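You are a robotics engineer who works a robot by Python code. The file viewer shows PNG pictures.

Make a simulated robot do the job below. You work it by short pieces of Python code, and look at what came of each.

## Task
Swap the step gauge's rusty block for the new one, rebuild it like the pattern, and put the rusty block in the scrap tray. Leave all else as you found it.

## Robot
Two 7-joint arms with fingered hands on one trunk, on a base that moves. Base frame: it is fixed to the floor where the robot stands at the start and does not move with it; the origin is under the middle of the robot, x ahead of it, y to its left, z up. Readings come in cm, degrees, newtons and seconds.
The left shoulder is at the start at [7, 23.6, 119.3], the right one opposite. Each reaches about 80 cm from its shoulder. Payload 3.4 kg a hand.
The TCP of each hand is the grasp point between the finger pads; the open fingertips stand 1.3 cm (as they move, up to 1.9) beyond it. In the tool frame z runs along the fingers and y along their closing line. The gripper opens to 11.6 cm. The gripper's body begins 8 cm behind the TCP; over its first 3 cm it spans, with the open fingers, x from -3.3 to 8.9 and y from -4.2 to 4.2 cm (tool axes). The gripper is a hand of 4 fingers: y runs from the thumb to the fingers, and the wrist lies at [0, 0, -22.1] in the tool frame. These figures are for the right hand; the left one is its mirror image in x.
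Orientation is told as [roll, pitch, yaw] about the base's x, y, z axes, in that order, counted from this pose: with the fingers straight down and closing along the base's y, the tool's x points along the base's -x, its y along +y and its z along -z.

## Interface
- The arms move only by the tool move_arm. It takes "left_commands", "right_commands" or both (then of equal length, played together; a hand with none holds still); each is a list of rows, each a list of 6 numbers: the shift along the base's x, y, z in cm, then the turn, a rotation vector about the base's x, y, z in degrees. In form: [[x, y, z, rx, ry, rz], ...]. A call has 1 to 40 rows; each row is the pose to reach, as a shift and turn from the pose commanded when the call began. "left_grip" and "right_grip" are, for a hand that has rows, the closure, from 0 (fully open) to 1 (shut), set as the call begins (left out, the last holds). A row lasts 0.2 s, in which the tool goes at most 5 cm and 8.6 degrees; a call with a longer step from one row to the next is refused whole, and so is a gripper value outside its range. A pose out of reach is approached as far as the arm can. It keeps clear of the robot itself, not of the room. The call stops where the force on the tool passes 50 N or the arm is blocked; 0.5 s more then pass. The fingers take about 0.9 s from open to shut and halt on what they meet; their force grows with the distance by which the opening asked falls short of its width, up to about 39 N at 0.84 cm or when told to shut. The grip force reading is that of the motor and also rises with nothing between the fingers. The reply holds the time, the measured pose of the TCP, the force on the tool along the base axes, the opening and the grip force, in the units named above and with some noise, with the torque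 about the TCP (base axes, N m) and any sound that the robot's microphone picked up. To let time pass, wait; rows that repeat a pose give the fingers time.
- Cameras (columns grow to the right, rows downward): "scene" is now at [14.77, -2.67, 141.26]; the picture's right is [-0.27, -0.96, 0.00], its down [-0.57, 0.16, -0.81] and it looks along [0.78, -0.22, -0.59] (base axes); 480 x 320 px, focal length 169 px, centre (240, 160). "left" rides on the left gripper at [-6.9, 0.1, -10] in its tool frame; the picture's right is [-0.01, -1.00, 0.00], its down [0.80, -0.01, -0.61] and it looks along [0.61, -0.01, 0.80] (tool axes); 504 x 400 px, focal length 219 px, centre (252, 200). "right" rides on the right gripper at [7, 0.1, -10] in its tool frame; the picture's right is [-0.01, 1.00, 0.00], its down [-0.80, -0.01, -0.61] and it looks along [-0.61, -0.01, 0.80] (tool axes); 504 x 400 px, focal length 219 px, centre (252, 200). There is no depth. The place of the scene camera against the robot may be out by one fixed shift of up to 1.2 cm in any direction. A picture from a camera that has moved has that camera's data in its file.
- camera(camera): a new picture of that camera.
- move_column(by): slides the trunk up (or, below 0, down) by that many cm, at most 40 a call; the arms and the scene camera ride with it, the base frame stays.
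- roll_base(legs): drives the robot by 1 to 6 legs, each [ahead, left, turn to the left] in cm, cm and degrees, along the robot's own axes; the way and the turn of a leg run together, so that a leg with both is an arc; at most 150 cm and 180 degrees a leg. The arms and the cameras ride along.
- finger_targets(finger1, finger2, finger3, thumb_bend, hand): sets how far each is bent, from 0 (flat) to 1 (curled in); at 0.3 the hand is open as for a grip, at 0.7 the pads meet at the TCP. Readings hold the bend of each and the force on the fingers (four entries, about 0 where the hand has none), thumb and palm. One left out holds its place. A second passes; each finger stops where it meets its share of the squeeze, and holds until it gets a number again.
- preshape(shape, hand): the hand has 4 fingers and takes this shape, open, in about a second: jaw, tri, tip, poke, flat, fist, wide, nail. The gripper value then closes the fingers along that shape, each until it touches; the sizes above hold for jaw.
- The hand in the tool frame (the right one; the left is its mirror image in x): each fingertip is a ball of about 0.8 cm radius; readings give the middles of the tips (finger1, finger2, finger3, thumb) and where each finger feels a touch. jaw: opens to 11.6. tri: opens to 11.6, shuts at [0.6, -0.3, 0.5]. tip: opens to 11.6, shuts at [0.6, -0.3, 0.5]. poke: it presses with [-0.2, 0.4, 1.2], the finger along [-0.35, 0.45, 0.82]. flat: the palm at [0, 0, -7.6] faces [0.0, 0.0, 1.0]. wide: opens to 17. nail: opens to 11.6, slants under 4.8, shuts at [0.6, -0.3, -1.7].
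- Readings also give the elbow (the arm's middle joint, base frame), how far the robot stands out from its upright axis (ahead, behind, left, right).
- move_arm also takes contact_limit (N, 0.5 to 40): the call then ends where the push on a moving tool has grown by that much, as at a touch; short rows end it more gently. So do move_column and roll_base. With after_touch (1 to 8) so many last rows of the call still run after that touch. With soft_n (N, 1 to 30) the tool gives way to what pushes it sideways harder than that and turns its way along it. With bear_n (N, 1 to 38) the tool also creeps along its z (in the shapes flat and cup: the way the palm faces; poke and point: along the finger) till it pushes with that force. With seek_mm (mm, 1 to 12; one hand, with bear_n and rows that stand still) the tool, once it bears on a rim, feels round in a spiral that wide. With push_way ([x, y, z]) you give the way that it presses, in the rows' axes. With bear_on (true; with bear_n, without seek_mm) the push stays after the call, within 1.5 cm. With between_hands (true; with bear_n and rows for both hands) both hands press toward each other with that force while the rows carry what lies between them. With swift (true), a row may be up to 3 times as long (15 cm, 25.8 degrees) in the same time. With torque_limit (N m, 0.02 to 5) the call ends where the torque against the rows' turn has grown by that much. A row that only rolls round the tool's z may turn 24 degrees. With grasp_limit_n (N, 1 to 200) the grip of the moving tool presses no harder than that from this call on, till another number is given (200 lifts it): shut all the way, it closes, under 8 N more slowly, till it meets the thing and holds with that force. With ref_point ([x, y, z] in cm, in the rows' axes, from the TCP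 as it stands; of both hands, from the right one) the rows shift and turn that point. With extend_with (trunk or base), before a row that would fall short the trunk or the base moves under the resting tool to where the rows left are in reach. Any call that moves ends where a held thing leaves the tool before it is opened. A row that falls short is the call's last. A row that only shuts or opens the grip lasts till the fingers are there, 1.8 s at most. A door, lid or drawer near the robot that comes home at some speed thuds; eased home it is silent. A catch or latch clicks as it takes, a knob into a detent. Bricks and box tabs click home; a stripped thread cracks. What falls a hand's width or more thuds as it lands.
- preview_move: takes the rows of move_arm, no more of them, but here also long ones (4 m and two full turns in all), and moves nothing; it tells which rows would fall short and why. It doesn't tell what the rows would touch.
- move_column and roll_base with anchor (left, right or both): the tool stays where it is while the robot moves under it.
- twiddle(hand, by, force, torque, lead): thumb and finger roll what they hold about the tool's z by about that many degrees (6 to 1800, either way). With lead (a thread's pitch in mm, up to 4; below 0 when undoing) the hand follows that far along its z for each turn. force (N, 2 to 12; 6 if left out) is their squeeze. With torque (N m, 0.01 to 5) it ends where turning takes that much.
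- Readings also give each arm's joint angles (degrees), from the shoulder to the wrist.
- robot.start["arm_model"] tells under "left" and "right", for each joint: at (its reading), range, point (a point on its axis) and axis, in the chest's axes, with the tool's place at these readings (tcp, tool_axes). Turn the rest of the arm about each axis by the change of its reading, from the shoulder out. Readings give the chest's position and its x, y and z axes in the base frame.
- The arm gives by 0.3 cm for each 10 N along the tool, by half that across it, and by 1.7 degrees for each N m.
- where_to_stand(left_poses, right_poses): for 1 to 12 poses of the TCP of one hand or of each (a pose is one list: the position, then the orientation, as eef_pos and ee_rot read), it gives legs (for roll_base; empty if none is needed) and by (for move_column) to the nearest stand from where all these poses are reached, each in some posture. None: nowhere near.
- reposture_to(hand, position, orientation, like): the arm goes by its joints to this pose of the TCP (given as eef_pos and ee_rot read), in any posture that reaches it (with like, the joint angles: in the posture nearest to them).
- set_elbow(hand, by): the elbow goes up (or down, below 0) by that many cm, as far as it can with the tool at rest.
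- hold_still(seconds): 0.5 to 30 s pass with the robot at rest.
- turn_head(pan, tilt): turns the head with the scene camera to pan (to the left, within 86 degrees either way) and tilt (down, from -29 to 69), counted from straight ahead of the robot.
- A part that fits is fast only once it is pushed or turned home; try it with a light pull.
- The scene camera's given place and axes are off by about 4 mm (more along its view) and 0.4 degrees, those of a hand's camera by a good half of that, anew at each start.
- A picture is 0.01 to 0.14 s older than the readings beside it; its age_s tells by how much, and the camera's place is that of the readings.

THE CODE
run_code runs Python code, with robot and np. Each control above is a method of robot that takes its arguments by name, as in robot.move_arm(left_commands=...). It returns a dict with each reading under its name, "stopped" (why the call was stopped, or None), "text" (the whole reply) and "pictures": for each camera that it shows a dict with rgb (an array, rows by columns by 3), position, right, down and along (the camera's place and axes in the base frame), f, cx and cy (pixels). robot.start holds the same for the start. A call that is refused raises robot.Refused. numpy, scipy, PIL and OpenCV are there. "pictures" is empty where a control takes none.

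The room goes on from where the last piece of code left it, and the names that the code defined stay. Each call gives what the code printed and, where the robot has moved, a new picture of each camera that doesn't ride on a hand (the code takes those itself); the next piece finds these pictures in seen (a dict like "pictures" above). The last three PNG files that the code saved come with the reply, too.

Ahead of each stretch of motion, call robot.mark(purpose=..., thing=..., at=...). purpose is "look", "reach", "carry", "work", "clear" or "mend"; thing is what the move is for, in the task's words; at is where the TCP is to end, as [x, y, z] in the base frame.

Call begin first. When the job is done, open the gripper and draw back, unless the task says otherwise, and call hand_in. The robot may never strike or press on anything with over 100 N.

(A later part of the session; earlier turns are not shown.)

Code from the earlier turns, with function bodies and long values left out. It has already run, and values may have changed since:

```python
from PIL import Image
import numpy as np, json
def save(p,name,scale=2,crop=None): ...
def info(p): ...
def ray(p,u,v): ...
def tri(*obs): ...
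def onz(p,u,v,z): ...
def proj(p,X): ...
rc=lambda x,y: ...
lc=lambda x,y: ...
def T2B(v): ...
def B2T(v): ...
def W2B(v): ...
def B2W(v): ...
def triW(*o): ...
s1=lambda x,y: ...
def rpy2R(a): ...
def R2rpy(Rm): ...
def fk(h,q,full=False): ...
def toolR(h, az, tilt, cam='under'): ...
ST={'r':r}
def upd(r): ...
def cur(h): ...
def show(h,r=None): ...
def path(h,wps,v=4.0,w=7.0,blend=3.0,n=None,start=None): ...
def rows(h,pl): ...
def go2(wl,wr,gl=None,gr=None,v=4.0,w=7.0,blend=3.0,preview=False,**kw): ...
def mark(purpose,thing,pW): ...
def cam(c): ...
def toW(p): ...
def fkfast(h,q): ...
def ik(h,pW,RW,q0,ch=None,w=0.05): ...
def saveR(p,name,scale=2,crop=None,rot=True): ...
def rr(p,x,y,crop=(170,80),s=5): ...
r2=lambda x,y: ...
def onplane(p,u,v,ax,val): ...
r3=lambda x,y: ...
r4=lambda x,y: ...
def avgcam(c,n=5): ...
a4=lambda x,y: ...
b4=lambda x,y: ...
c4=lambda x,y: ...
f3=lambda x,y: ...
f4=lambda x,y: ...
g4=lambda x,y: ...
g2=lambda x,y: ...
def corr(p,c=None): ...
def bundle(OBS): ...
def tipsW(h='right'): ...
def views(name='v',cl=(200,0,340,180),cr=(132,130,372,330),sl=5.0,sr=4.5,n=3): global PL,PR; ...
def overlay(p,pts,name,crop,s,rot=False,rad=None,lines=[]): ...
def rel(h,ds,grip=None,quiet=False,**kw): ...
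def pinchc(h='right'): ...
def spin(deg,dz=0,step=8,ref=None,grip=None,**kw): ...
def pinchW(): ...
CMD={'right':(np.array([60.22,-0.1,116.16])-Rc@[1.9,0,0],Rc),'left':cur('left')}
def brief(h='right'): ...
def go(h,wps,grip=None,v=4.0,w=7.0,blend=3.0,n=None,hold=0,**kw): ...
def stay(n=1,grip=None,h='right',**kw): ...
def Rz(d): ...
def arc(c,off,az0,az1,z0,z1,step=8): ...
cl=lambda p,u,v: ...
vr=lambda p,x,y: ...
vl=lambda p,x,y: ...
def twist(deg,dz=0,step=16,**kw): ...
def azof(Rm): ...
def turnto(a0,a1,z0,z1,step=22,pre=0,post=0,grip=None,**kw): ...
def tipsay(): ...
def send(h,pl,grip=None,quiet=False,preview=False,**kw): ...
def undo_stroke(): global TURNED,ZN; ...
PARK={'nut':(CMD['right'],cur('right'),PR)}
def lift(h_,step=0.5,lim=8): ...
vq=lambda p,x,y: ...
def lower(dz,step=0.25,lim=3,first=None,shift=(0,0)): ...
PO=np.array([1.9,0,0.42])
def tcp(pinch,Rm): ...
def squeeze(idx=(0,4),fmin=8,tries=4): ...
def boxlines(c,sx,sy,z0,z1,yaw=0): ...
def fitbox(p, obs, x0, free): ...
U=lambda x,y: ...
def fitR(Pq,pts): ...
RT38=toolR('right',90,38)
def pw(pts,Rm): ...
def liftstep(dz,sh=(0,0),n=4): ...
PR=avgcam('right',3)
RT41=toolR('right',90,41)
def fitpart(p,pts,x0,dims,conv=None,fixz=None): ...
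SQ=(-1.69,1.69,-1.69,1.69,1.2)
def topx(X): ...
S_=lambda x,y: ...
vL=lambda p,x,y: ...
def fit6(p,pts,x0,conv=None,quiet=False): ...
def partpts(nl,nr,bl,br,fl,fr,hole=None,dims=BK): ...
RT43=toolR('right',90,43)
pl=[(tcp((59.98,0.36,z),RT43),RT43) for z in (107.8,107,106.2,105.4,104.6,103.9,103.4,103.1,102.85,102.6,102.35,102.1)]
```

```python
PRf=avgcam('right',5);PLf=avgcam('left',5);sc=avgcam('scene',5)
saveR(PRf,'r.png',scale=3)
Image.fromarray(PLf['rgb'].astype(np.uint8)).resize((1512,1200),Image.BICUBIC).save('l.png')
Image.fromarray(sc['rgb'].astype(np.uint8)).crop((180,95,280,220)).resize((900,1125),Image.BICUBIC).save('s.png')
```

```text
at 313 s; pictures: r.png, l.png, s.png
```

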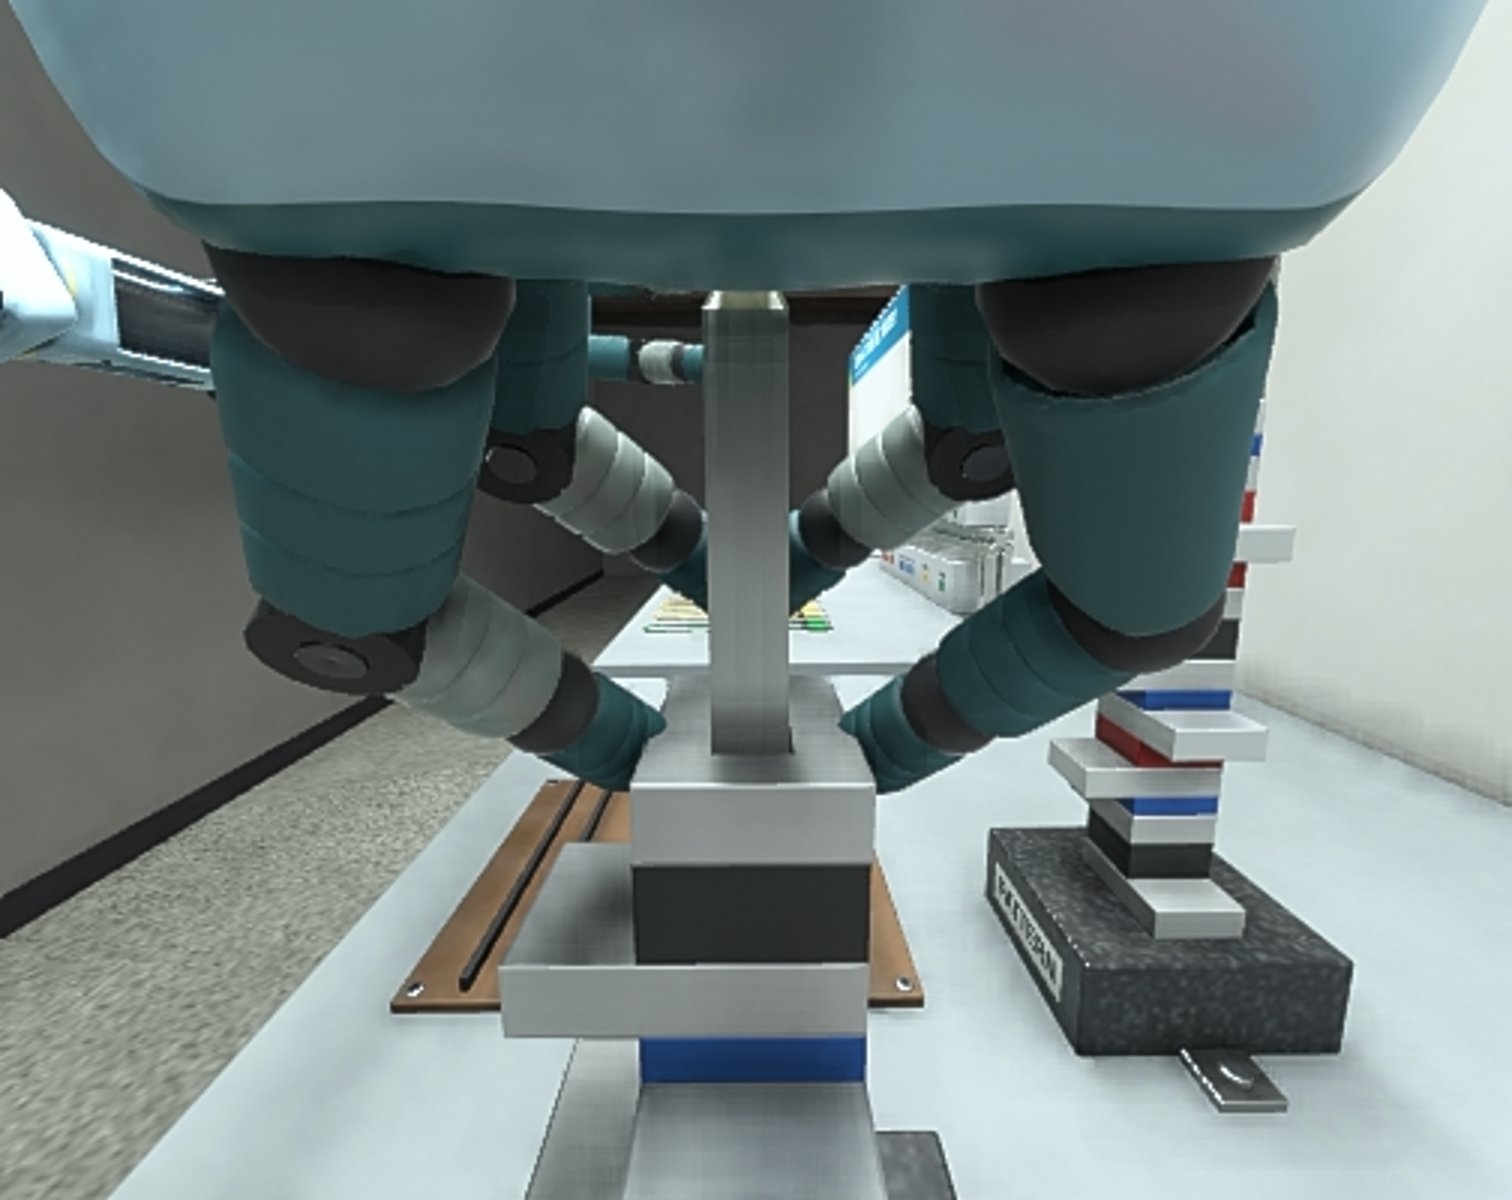

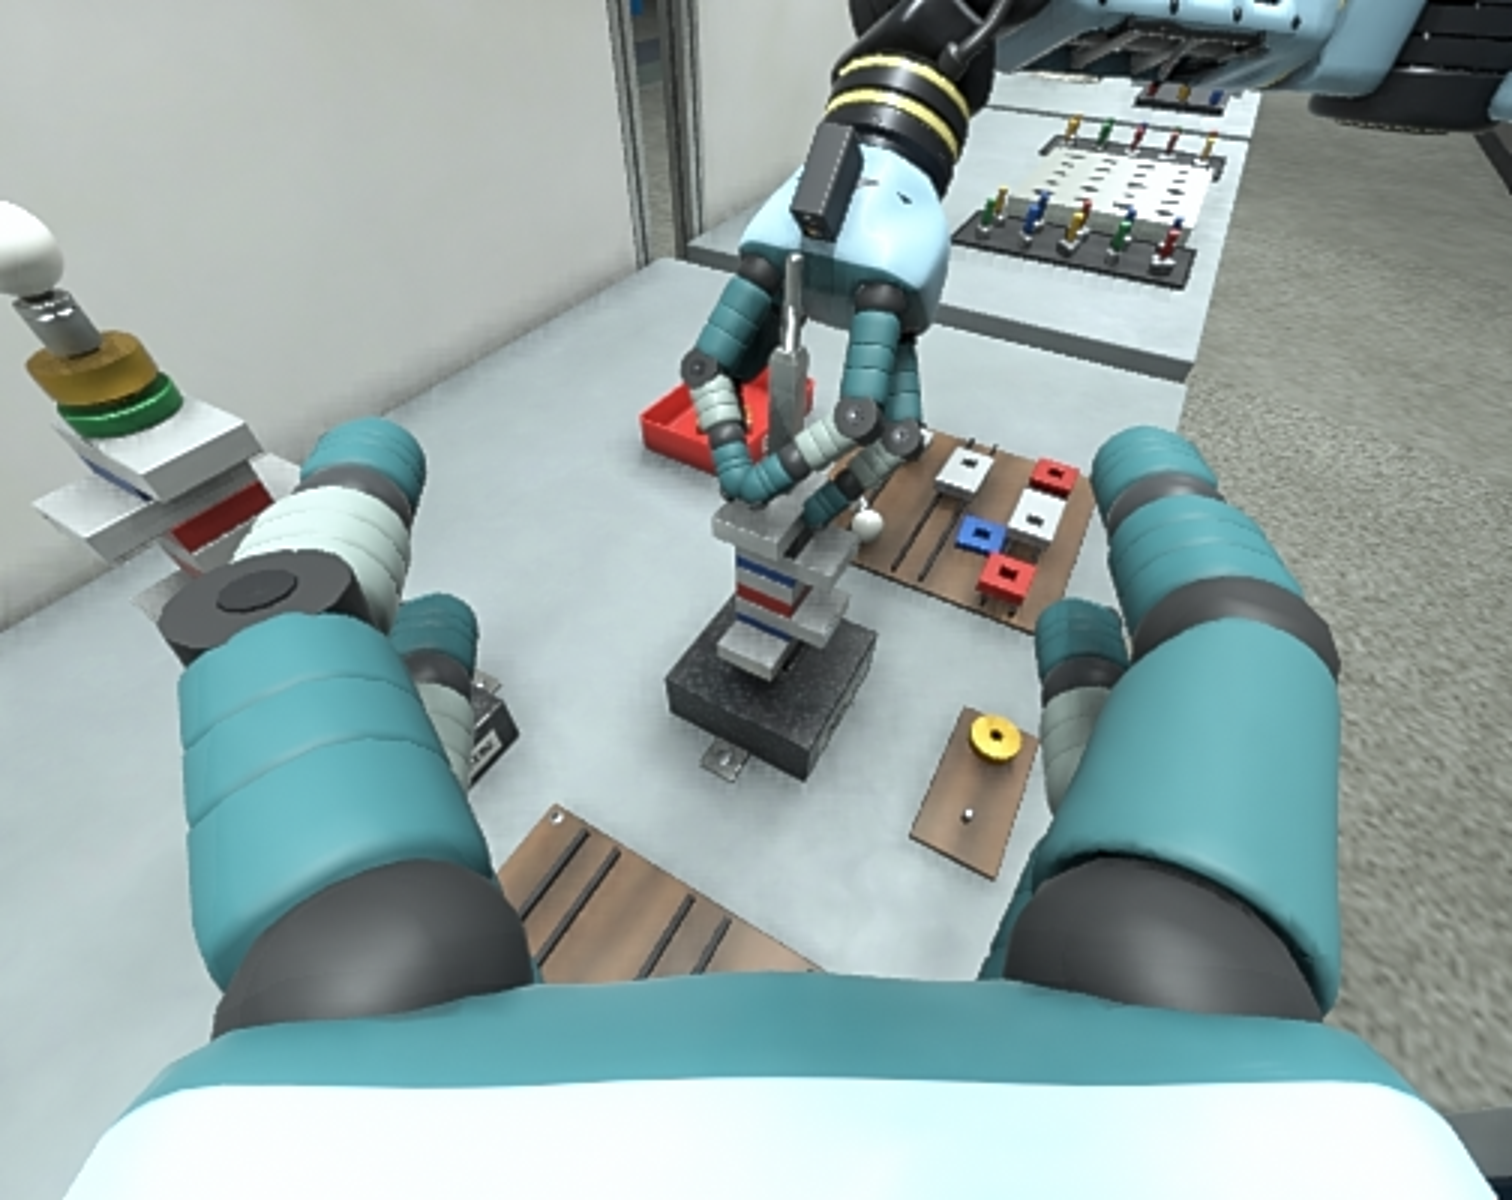

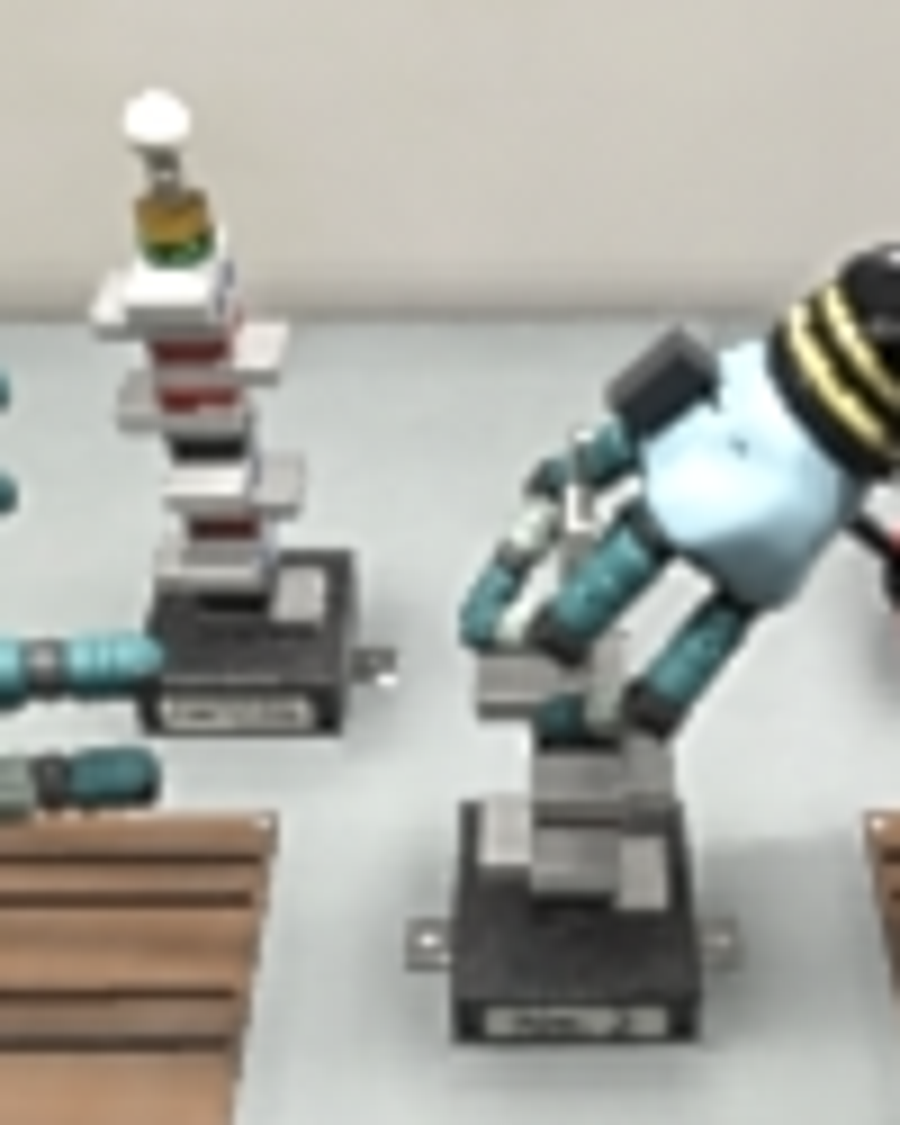

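```python
p0=CMD['right'][0]+RT43@PO
mark('clear','new block',tcp((60,-6,104.5),RT43))
stay(2,grip=0.62,quiet=True)
pg=PARK['r2'][0][0]+RT41@PO;print(pg)
mark('reach','red spacer',tcp(pg,RT41))
wp=pw([(60,-3.5,104.0),(59.5,-9,104.6)],RT43)+pw([(51.5,-27,96),pg+[0,0,3.5],pg+[0.03,0,0.0]],RT41)
go('right',wp,v=3.6,blend=2.0,hold=1)
views('v',cl=(260,110,390,230),sl=6);tipsay()
```

```text
[ 49.1   -30.8    87.875]
t 317.3 p [ 49.2  -29.51  89.24] err [ 0.07  0.14 -0.2 ] [0.3 0.2 0.2] F [ 0.2 -0.2  0.5] T [0.02 0.02 0.03] w 4.45 ff [0.0, 0.1, 0.0, 0.1, 0.1, 0.1] q [59, 82, -80, 99, -53, 64, -1]
   tips [[1.9, 2.91, 0.54], [-1.87, 3.01, 0.63], [-1.91, -2.99, 0.35], [1.88, -2.96, 0.42]] touch None
at 317 s; pictures: scene, v.png
```

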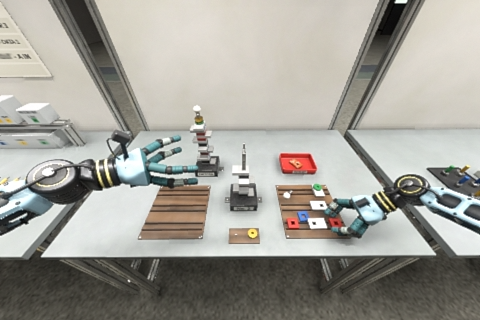

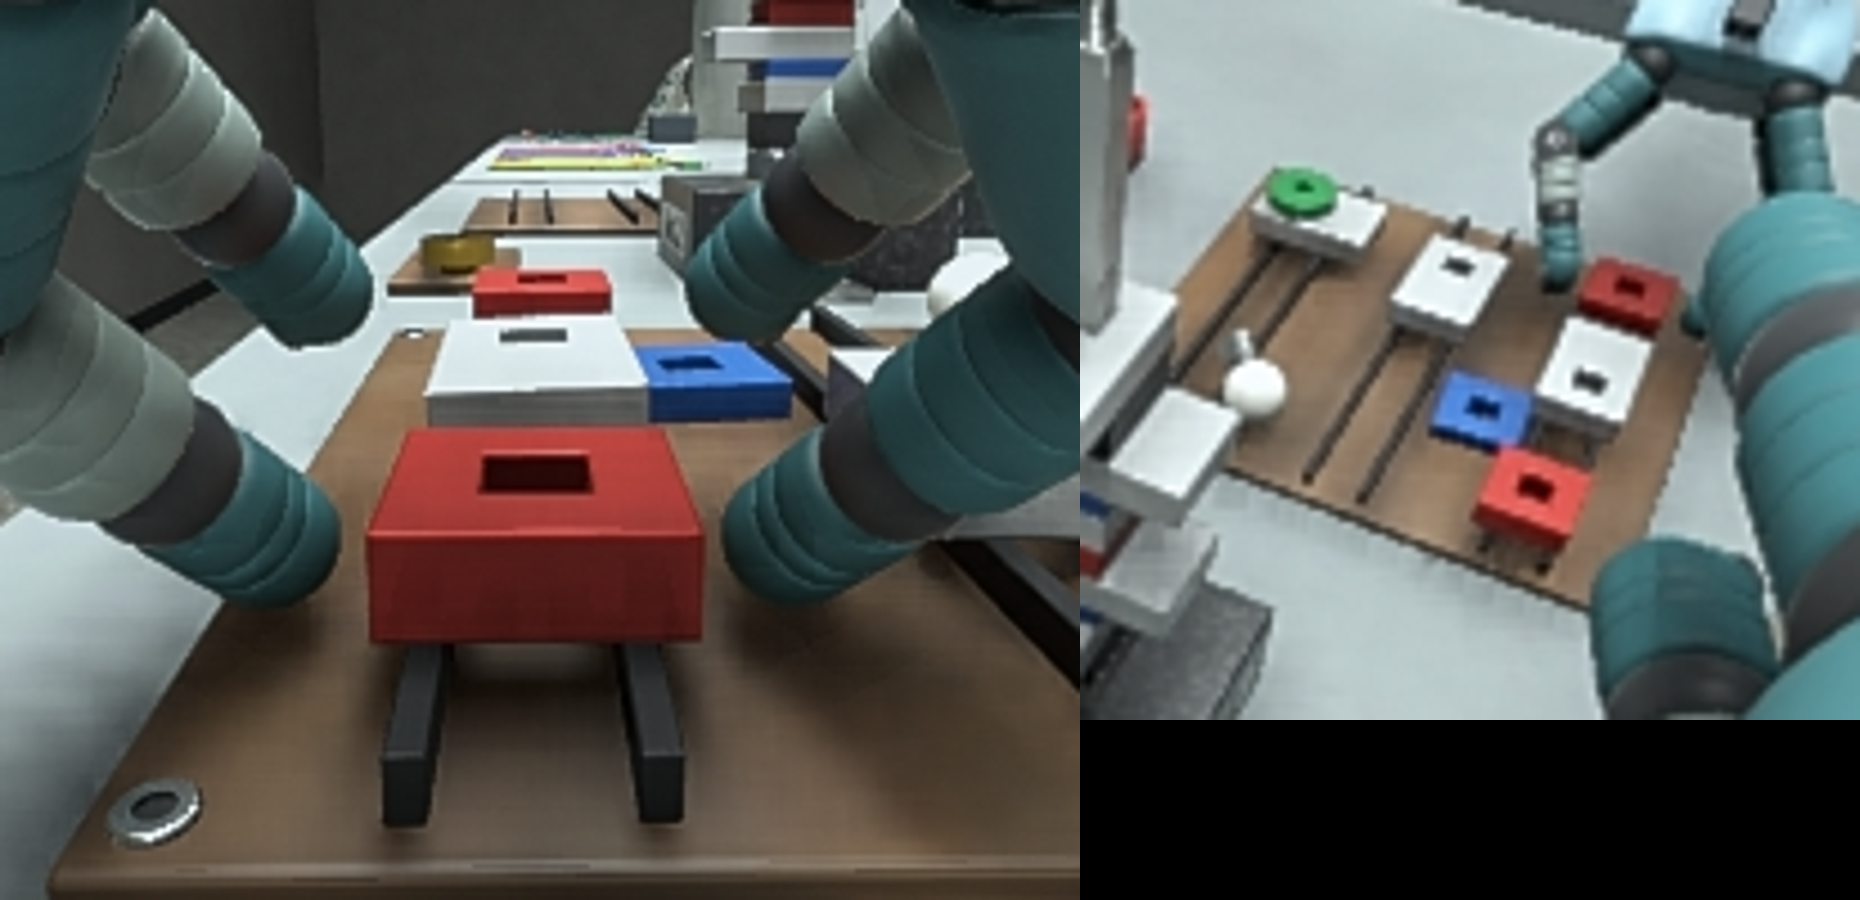

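```python
def relgrip(x,label=''):
    p,Rm=cur('right');hd=Rz(x[-1])@[0,1,0];lat=Rz(x[-1])@[1,0,0];d=p+Rm@PO-x[:3]
    az=np.degrees(np.arctan2(Rm[1,2],Rm[0,2]))
    print(label,'along %.2f lat %.2f z above mid %.2f yaw rel %.1f'%(d@hd,d@lat,d[2]+0.6,x[-1]+90-az));return d@hd,d@lat,d[2]+0.6,hd,lat
x=fit6(PR,partpts((367,536),(704,534),(371,643),(701,642),(407,428),(666,427),[(478,494),(594,493),(484,455),(589,454)],SQ),[49.2,-30.6,88.5,0,0,0])
al,la,zz,hd,lat=relgrip(x)
p0=CMD['right'][0];dv=(0.1-al)*hd+(0.06-la)*lat+np.array([0,0,-0.06-zz]);print(dv)
if np.abs(dv).max()<0.45:
    send('right',[(p0+dv,RT41)]*5,grip=1,grasp_limit_n=20)
    print(squeeze(fmin=15))
    views('v',cl=(260,110,390,230),sl=6);tipsay()
```

```text
fit6 [49.24, -30.55, 88.54, 0.5, 0.21, -0.38] rms 0.25
 along -0.11 lat -0.04 z above mid -0.26 yaw rel -0.8
[0.1044073  0.20997171 0.20460642]
t 318.9 p [ 49.26 -29.27  89.55] err [ 0.03  0.16 -0.09] [0.2 0.1 0.2] F [-0.   0.2  0.2] T [ 0.04  0.   -0.02] w 2.49 ff [0.3, 0.0, 0.0, 0.1, 0.2, 0.0] q [59, 82, -80, 99, -53, 64, 0]
True
   tips [[1.92, 2.27, 0.42], [-1.99, 0.27, 0.21], [-1.94, -0.63, 0.3], [1.82, -2.18, 0.33]] touch [[1.92, 1.63, 0.33], None, None, [1.83, -1.75, 0.44]]
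at 320 s; pictures: scene, v.png
```

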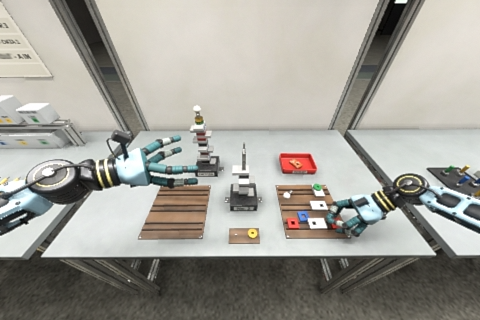

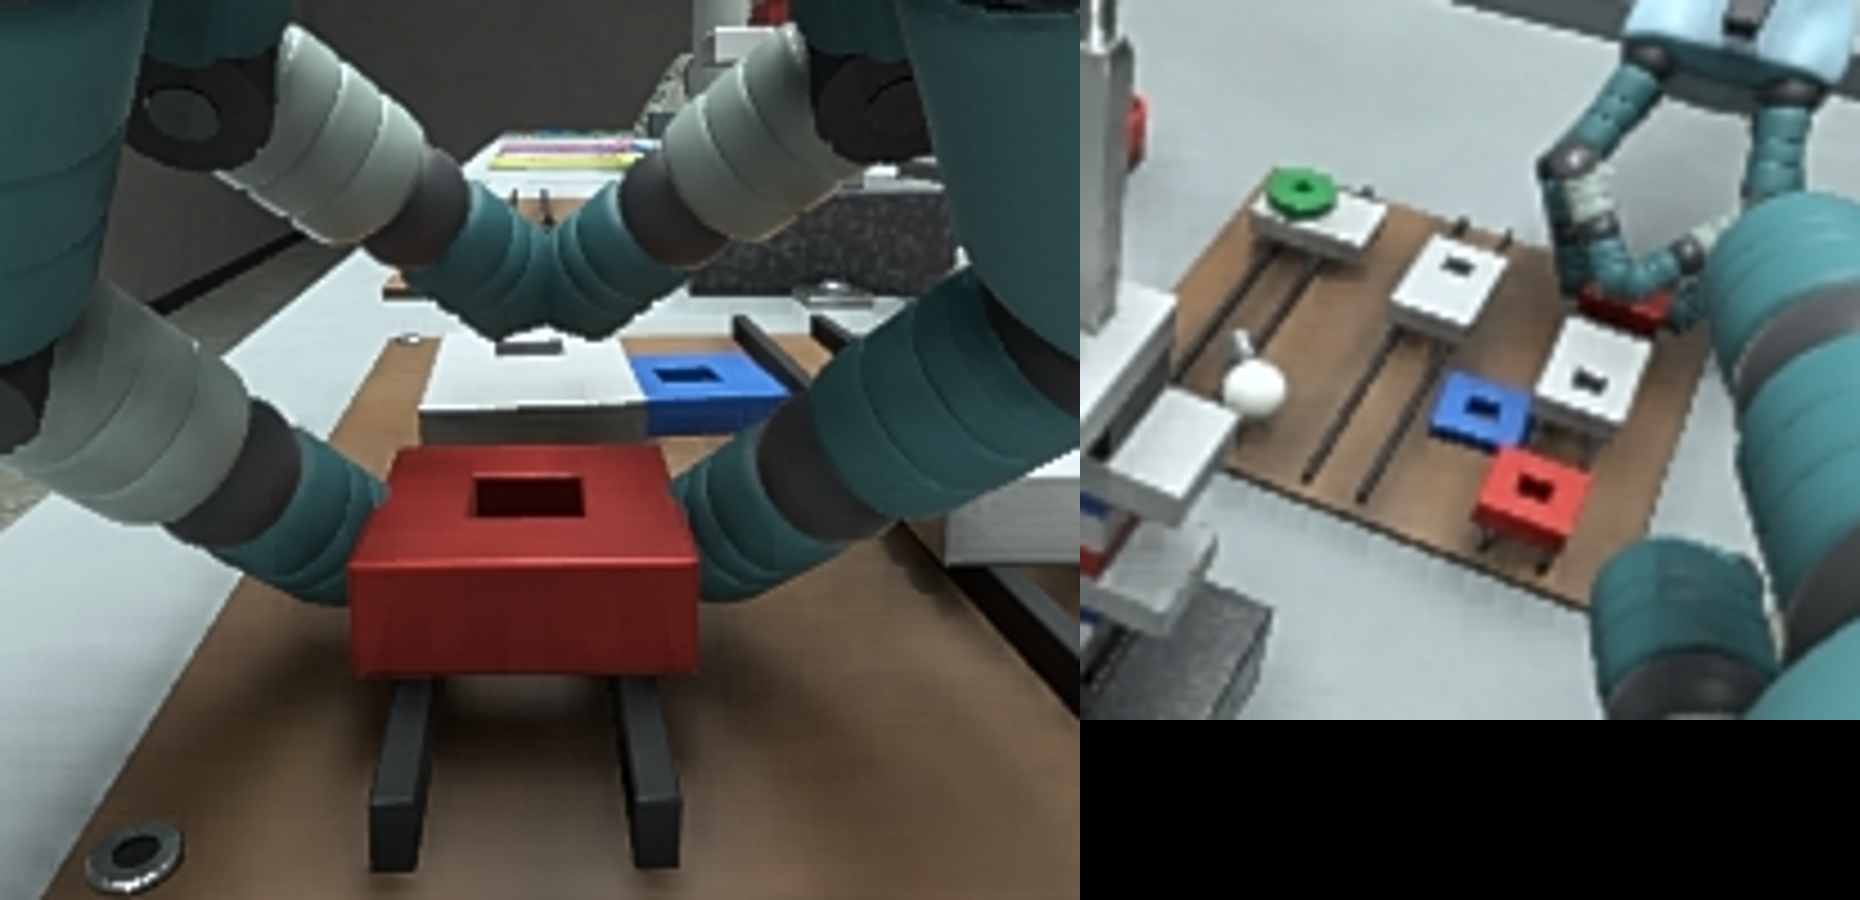

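```python
brief()
ff=ST['r']['right_finger forces']
if min(ff[0],ff[4])>14:
    p0=CMD['right'][0]+RT41@PO
    mark('carry','red spacer',tcp((60.1,-0.22,103.8),RT41))
    wp=pw([p0+[0,0,3.5],(53,-23,102),(59,-7,115.2),(60.1,-0.22,115.0)],RT41)
    go('right',wp,v=2.7,blend=2.5,hold=2)
    views('v');tipsay()
```

```text
t 319.9 p [ 49.27 -29.27  89.54] err [ 0.04  0.16 -0.1 ] [0.2 0.1 0.2] F [ 0.1 -0.   0.4] T [ 0.03 -0.01  0.  ] w 2.21 ff [19.2, 0.0, 0.0, 0.1, 19.2, 0.1] q [59, 82, -80, 99, -53, 64, 0]
t 324.4 p [ 60.22   1.3  116.58] err [0.12 0.36 0.02] [0.1 0.1 0.2] F [ 0.6  0.1 -0.1] T [ 0.   -0.01  0.01] w 2.2 ff [18.6, 0.0, 0.0, 0.1, 18.5, 0.0] q [96, 30, -74, 81, -64, 76, 54]
   tips [[1.92, 2.27, 0.42], [-1.99, 0.27, 0.21], [-1.94, -0.63, 0.3], [1.82, -2.18, 0.33]] touch [[1.87, 1.72, 0.33], None, None, [1.89, -1.79, 0.33]]
at 324 s; pictures: scene, v.png
```

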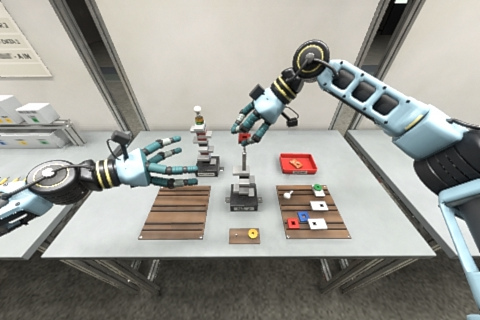

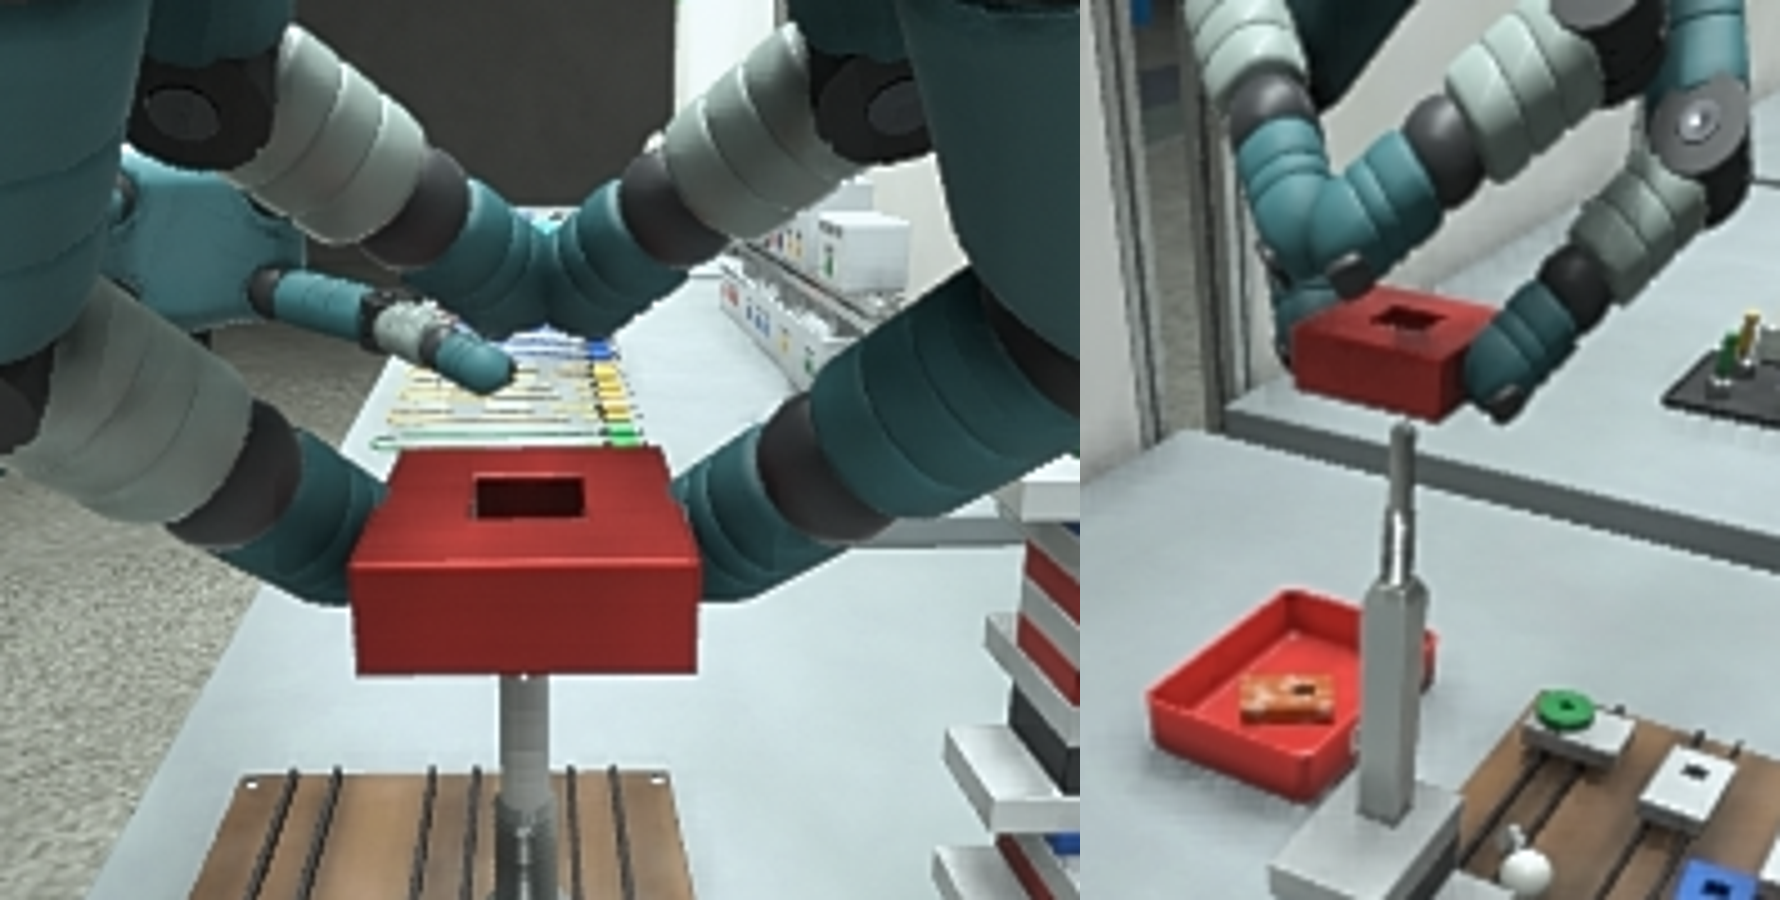

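```python
def slide(xy,Rm,z_from,z_seat,lim=4,dz0=0.0):
    """pinch path down the post: brisk over the pin, slow at the chamfer and at the seat"""
    zs=[z for z in (114.3,113.6,112.8,112.0,111.3,110.9,110.6,110.3,110.0,109.6) if z_seat+0.7<z+dz0<z_from-0.1]
    zs=[z+dz0 for z in zs];z=zs[-1] if zs else z_from
    n=int(np.ceil((z-(z_seat+0.6))/0.8))
    if n>0: zs+=list(np.linspace(z,z_seat+0.6,n+1)[1:])
    zs+=[z_seat+0.3,z_seat+0.1,z_seat-0.1,z_seat-0.3,z_seat-0.5]
    return send('right',[(tcp((xy[0],xy[1],z),Rm),Rm) for z in zs],contact_limit=lim)
r=slide((60.07,-0.22),RT41,115.0,103.8)
views('v');tipsay();print(pinchW())
```

```text
t 330.5 p [ 60.06   1.27 105.26] err [-0.01  0.33 -0.  ] [0.1 0.1 0.2] F [-1.1  1.   1.9] T [0.03 0.   0.02] w 2.23 ff [19.8, 0.1, 0.1, 0.0, 19.6, 0.0] q [84, 33, -78, 88, -70, 66, 50]
  >> stopped in row 22 (right hand): the force on the tool changed by as much as was asked; the commanded pose now lies on the row's line, as far along as the tool got []
   tips [[1.92, 2.27, 0.42], [-1.99, 0.27, 0.21], [-1.94, -0.63, 0.3], [1.82, -2.18, 0.33]] touch [[1.9, 1.76, 0.43], None, None, [1.89, -1.63, 0.39]]
[ 60.015   0.105 103.745]
at 330 s; pictures: scene, v.png
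```

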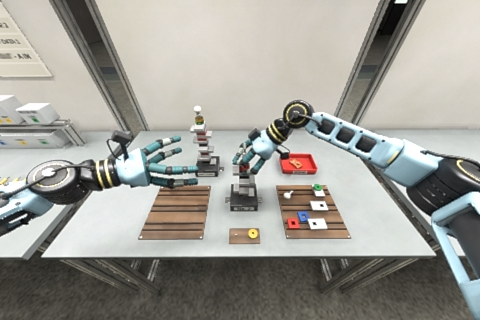

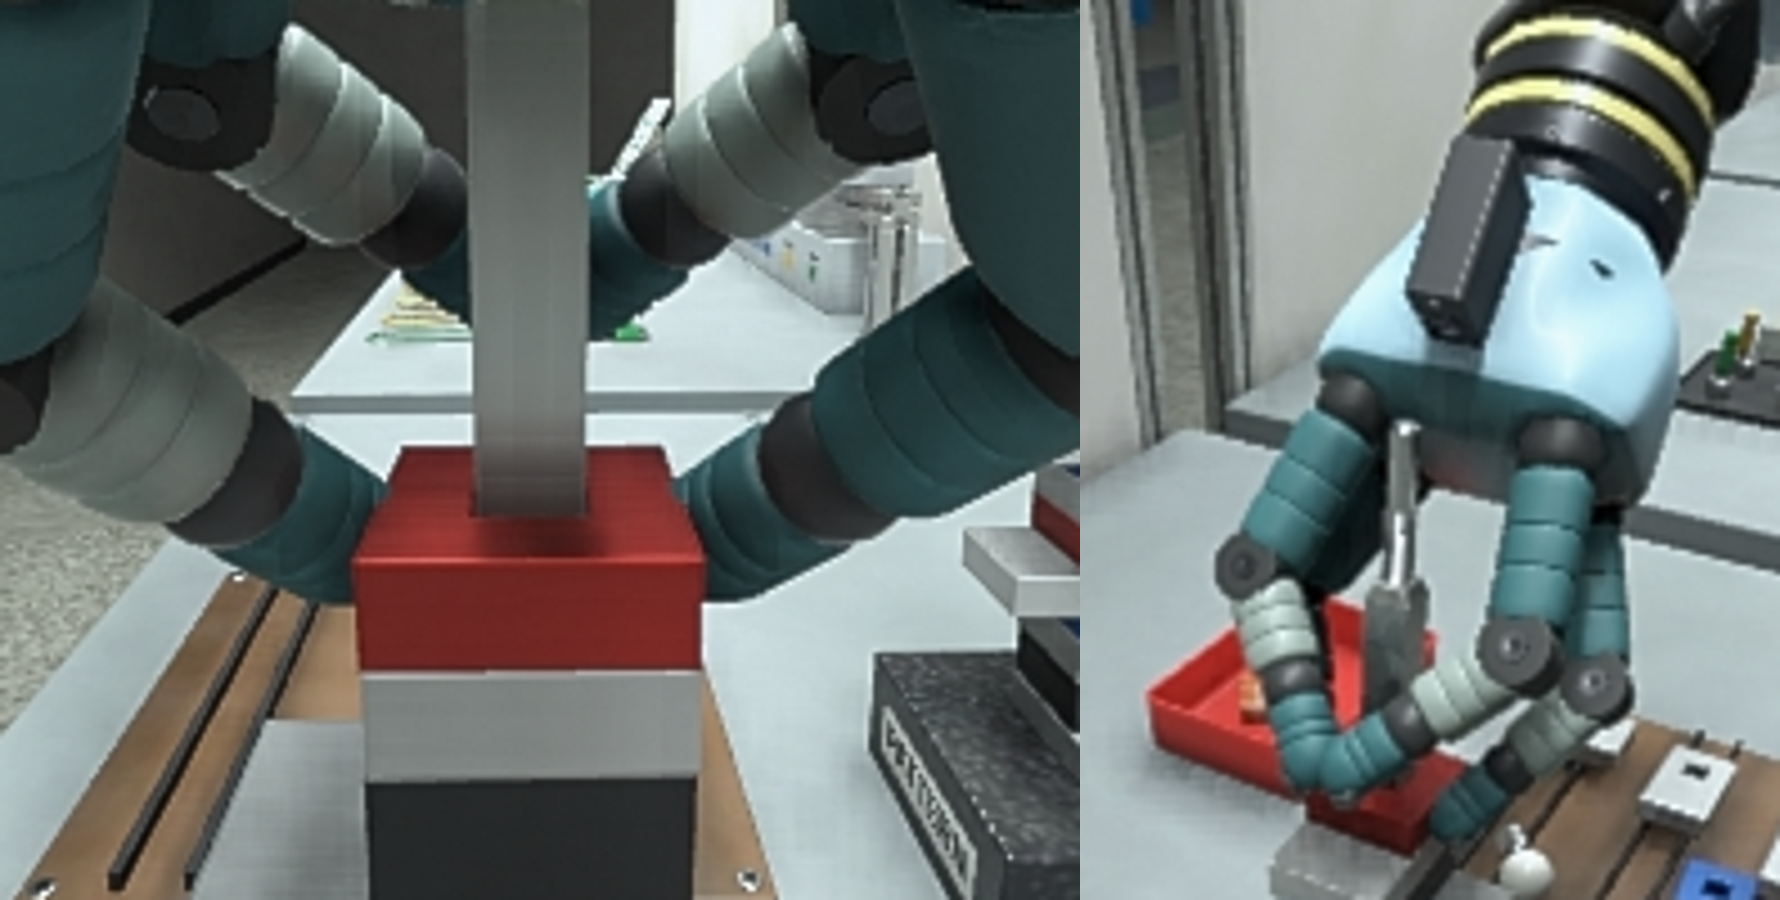

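```python
p0=CMD['right'][0]+RT41@PO
mark('clear','red spacer',tcp((60,-6,105.5),RT41))
stay(2,grip=0.62,quiet=True)
pg=PARK['R'][0][0]+RT38@PO;print(pg)
RR=toolR('right',94,38)
mark('reach','gauge block (tongue right)',tcp(pg,RR))
wp=pw([(60.07,-3.8,105.0),(59.3,-9,105.4)],RT41)+pw([(51,-22,96),pg+[0.1,0,3.8],pg+[0.1,0,0.8]],RR)
go('right',wp,v=3.6,blend=2.0,hold=1)
views('v',cl=(260,110,390,230),sl=6);tipsay()
```

```text
[ 49.1 -24.3  87.9]
t 334.7 p [ 49.   -22.94  90.08] err [-0.11  0.12 -0.12] [0.1 0.4 0.3] F [0.2 0.2 0.6] T [-0.02 -0.01  0.05] w 4.56 ff [0.0, 0.0, 0.0, 0.0, 0.0, 0.1] q [61, 77, -79, 107, -63, 62, 12]
   tips [[1.93, 2.99, 0.29], [-1.9, 2.94, 0.39], [-1.86, -2.99, 0.39], [1.86, -2.98, 0.4]] touch None
at 335 s; pictures: scene, v.png
```

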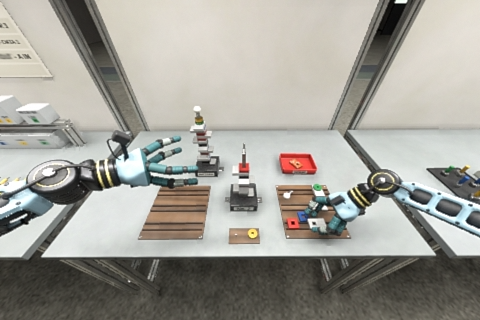

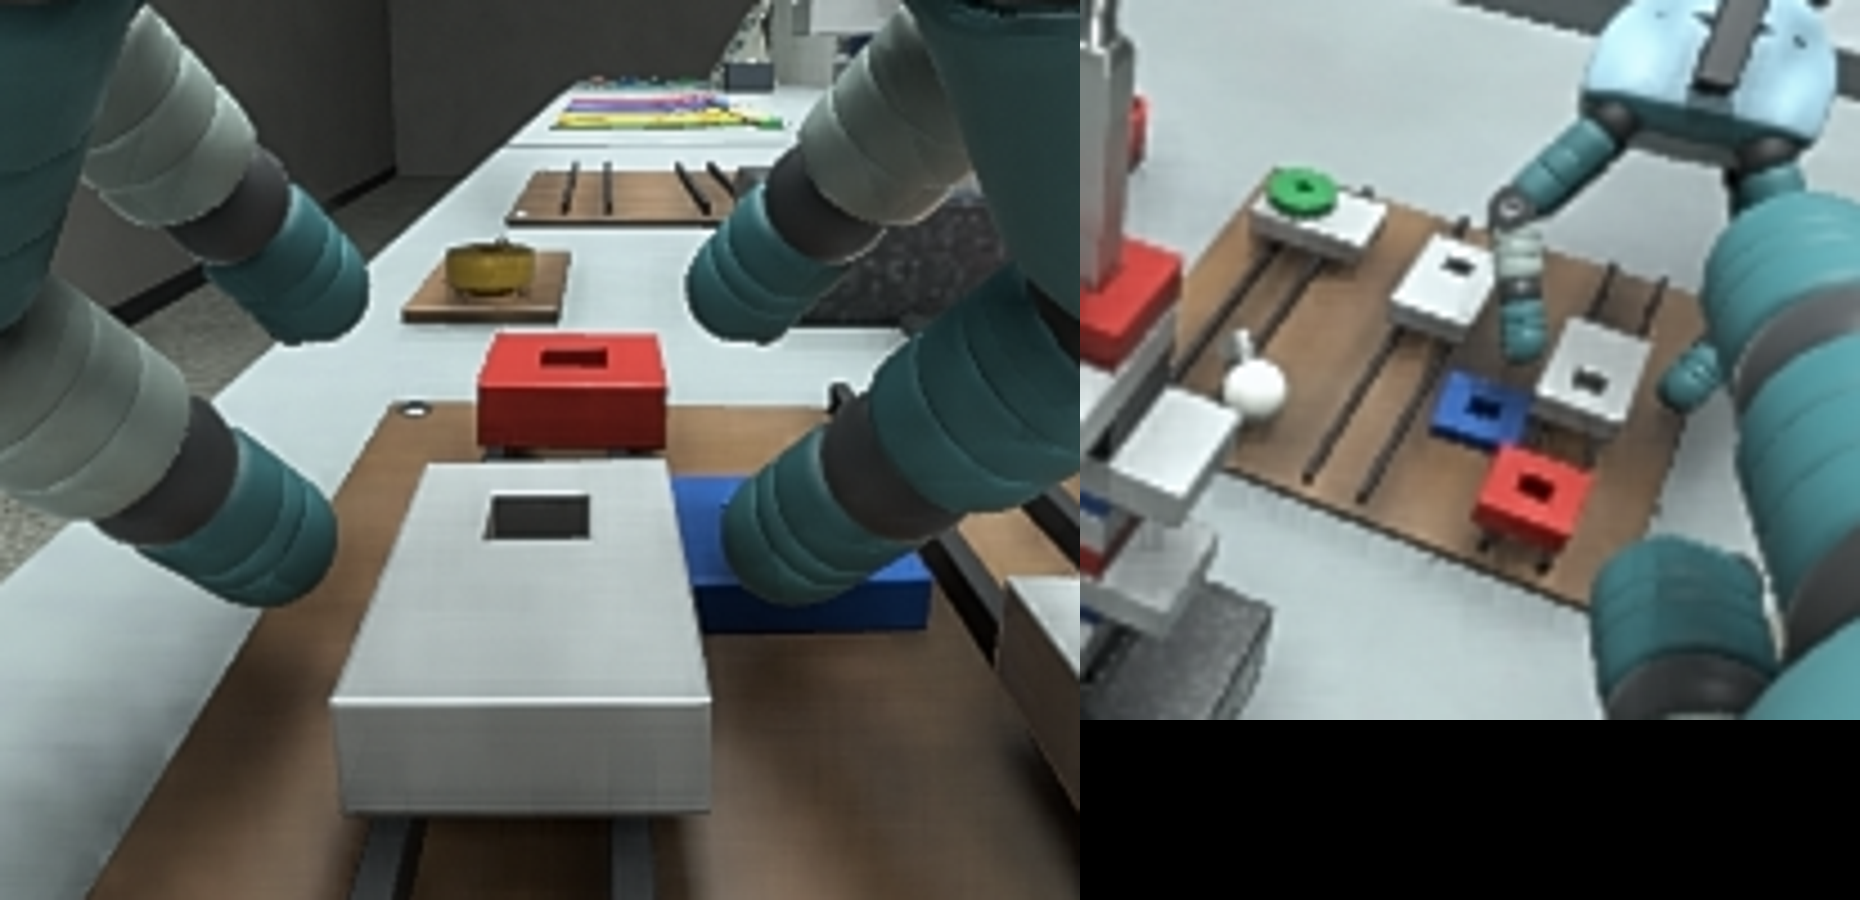

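```python
BKR=(-1.69,1.69,-3.69,1.69,1.2)
x=fit6(PR,partpts((331,702),(711,702),(343,814),(709,813),(429,463),(666,460),[(483,540),(591,538),(493,495),(590,494)],BKR),[49.2,-23.4,88.5,0,0,3])
al,la,zz,hd,lat=relgrip(x)
# the blue spacer, seen here too
print([onplane(*vr(PR,*uv),2,z) for uv,z in [((930,628),86.6),((932,578),87.25),((703,633),86.6),((700,583),87.25)]])
```

```text
fit6 [49.29, -23.32, 88.49, 0.21, -1.69, 0.87] rms 0.22
 along -0.85 lat -0.21 z above mid 0.68 yaw rel -3.9
[array([ 54.46, -22.57,  86.6 ]), array([ 54.48, -22.41,  87.25]), array([ 51.42, -22.84,  86.6 ]), array([ 51.37, -22.69,  87.25])]
at 335 s; pictures: none, as the robot has not moved
```

```python
pc=CMD['right'][0]+RR@PO;dv=(-0.9-al)*hd+(0.06-la)*lat+np.array([0,0,-0.1-zz]);print(dv)
RR1=toolR('right',91,38)
pl=[(tcp(pc+dv*[1,1,0.3],toolR('right',92,38)),toolR('right',92,38)),(tcp(pc+dv*[1,1,0.7],RR1),RR1),(tcp(pc+dv,RR1),RR1)]
send('right',pl)
stay(5,grip=1,grasp_limit_n=26,quiet=True)
print(squeeze(fmin=22));brief()
views('v',cl=(260,110,390,230),sl=6);tipsay()
```

```text
[ 0.27269787 -0.04501899 -0.78247638]
t 335.9 p [ 49.4  -22.97  89.5 ] err [-0.05  0.14  0.08] [0.1 0.4 0.5] F [ 0.6  0.7 -0.2] T [-0.03  0.01 -0.01] w 4.56 ff [0.0, 0.0, 0.0, 0.1, 0.1, 0.1] q [60, 77, -79, 107, -64, 60, 14]
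True
t 339.4 p [ 49.47 -22.86  89.36] err [ 0.01  0.25 -0.06] [0.2 0.4 0.5] F [ 0.  -0.1  0.3] T [ 0.02 -0.    0.01] w 2.01 ff [22.8, 0.0, 0.1, 0.0, 23.0, 0.0] q [60, 77, -79, 107, -64, 60, 14]
   tips [[1.97, 2.25, 0.41], [-1.94, 0.4, 0.35], [-1.85, -0.57, 0.44], [1.88, -2.15, 0.39]] touch [[1.94, 1.8, 0.36], None, None, [1.94, -1.56, 0.25]]
at 339 s; pictures: scene, v.png
```

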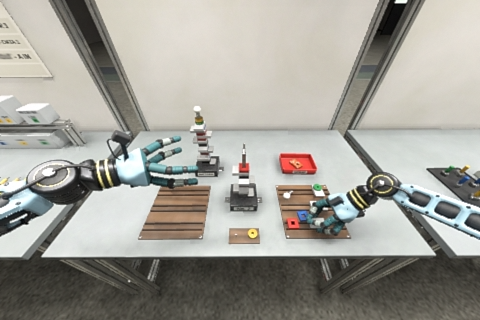

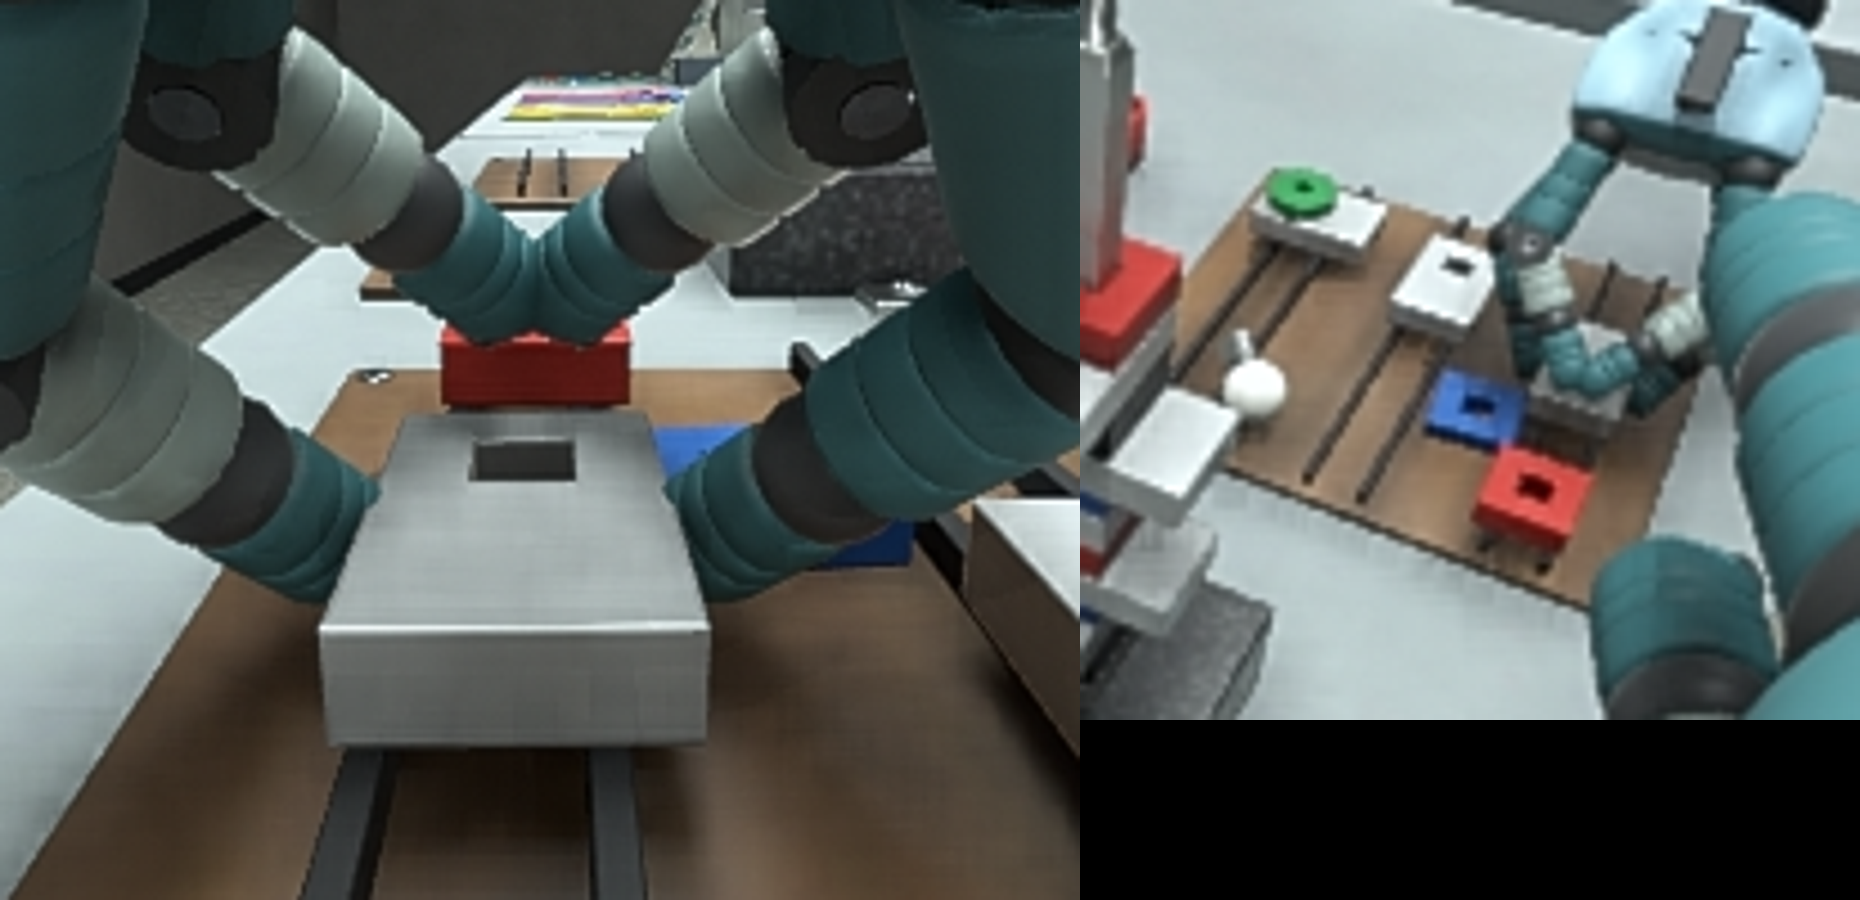

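```python
x=fit6(PR,partpts((320,630),(710,629),(329,746),(706,744),(406,414),(648,411),[(470,481),(577,479),(477,441),(575,438)],BKR),[49.2,-23.4,88.5,0,0,1])
al,la,zz,hd,lat=relgrip(x)
p0=CMD['right'][0]+RR1@PO
tgt=(60.07-0.06+la,-0.33+al)
mark('carry','gauge block (tongue right)',tcp((tgt[0],tgt[1],105.0),RT38))
wp=pw([p0+[0,0,3.5]],RR1)+pw([(53,-19,102),(59,-8,115.3),(tgt[0],tgt[1],115.1)],RT38)
go('right',wp,v=2.5,blend=2.5,hold=2)
views('v');tipsay();print(tgt)
```

```text
fit6 [49.49, -23.48, 88.59, 0.35, -0.12, 0.5] rms 0.29
 along -0.61 lat -0.01 z above mid -0.14 yaw rel -1.5
t 344.0 p [ 60.27   0.53 116.64] err [0.27 0.23 0.04] [-0.1 -0.   0.4] F [ 0.2  0.1 -1.7] T [ 0.02 -0.   -0.04] w 2.0 ff [22.9, 0.1, 0.0, 0.0, 23.0, 0.0] q [95, 29, -72, 80, -67, 80, 55]
   tips [[1.97, 2.25, 0.41], [-1.94, 0.4, 0.35], [-1.85, -0.57, 0.44], [1.89, -1.95, 0.28]] touch [[1.89, 1.84, 0.43], None, None, [1.96, -1.61, 0.23]]
(np.float64(59.9999576911301), np.float64(-0.9408918266971651))
at 344 s; pictures: scene, v.png
```

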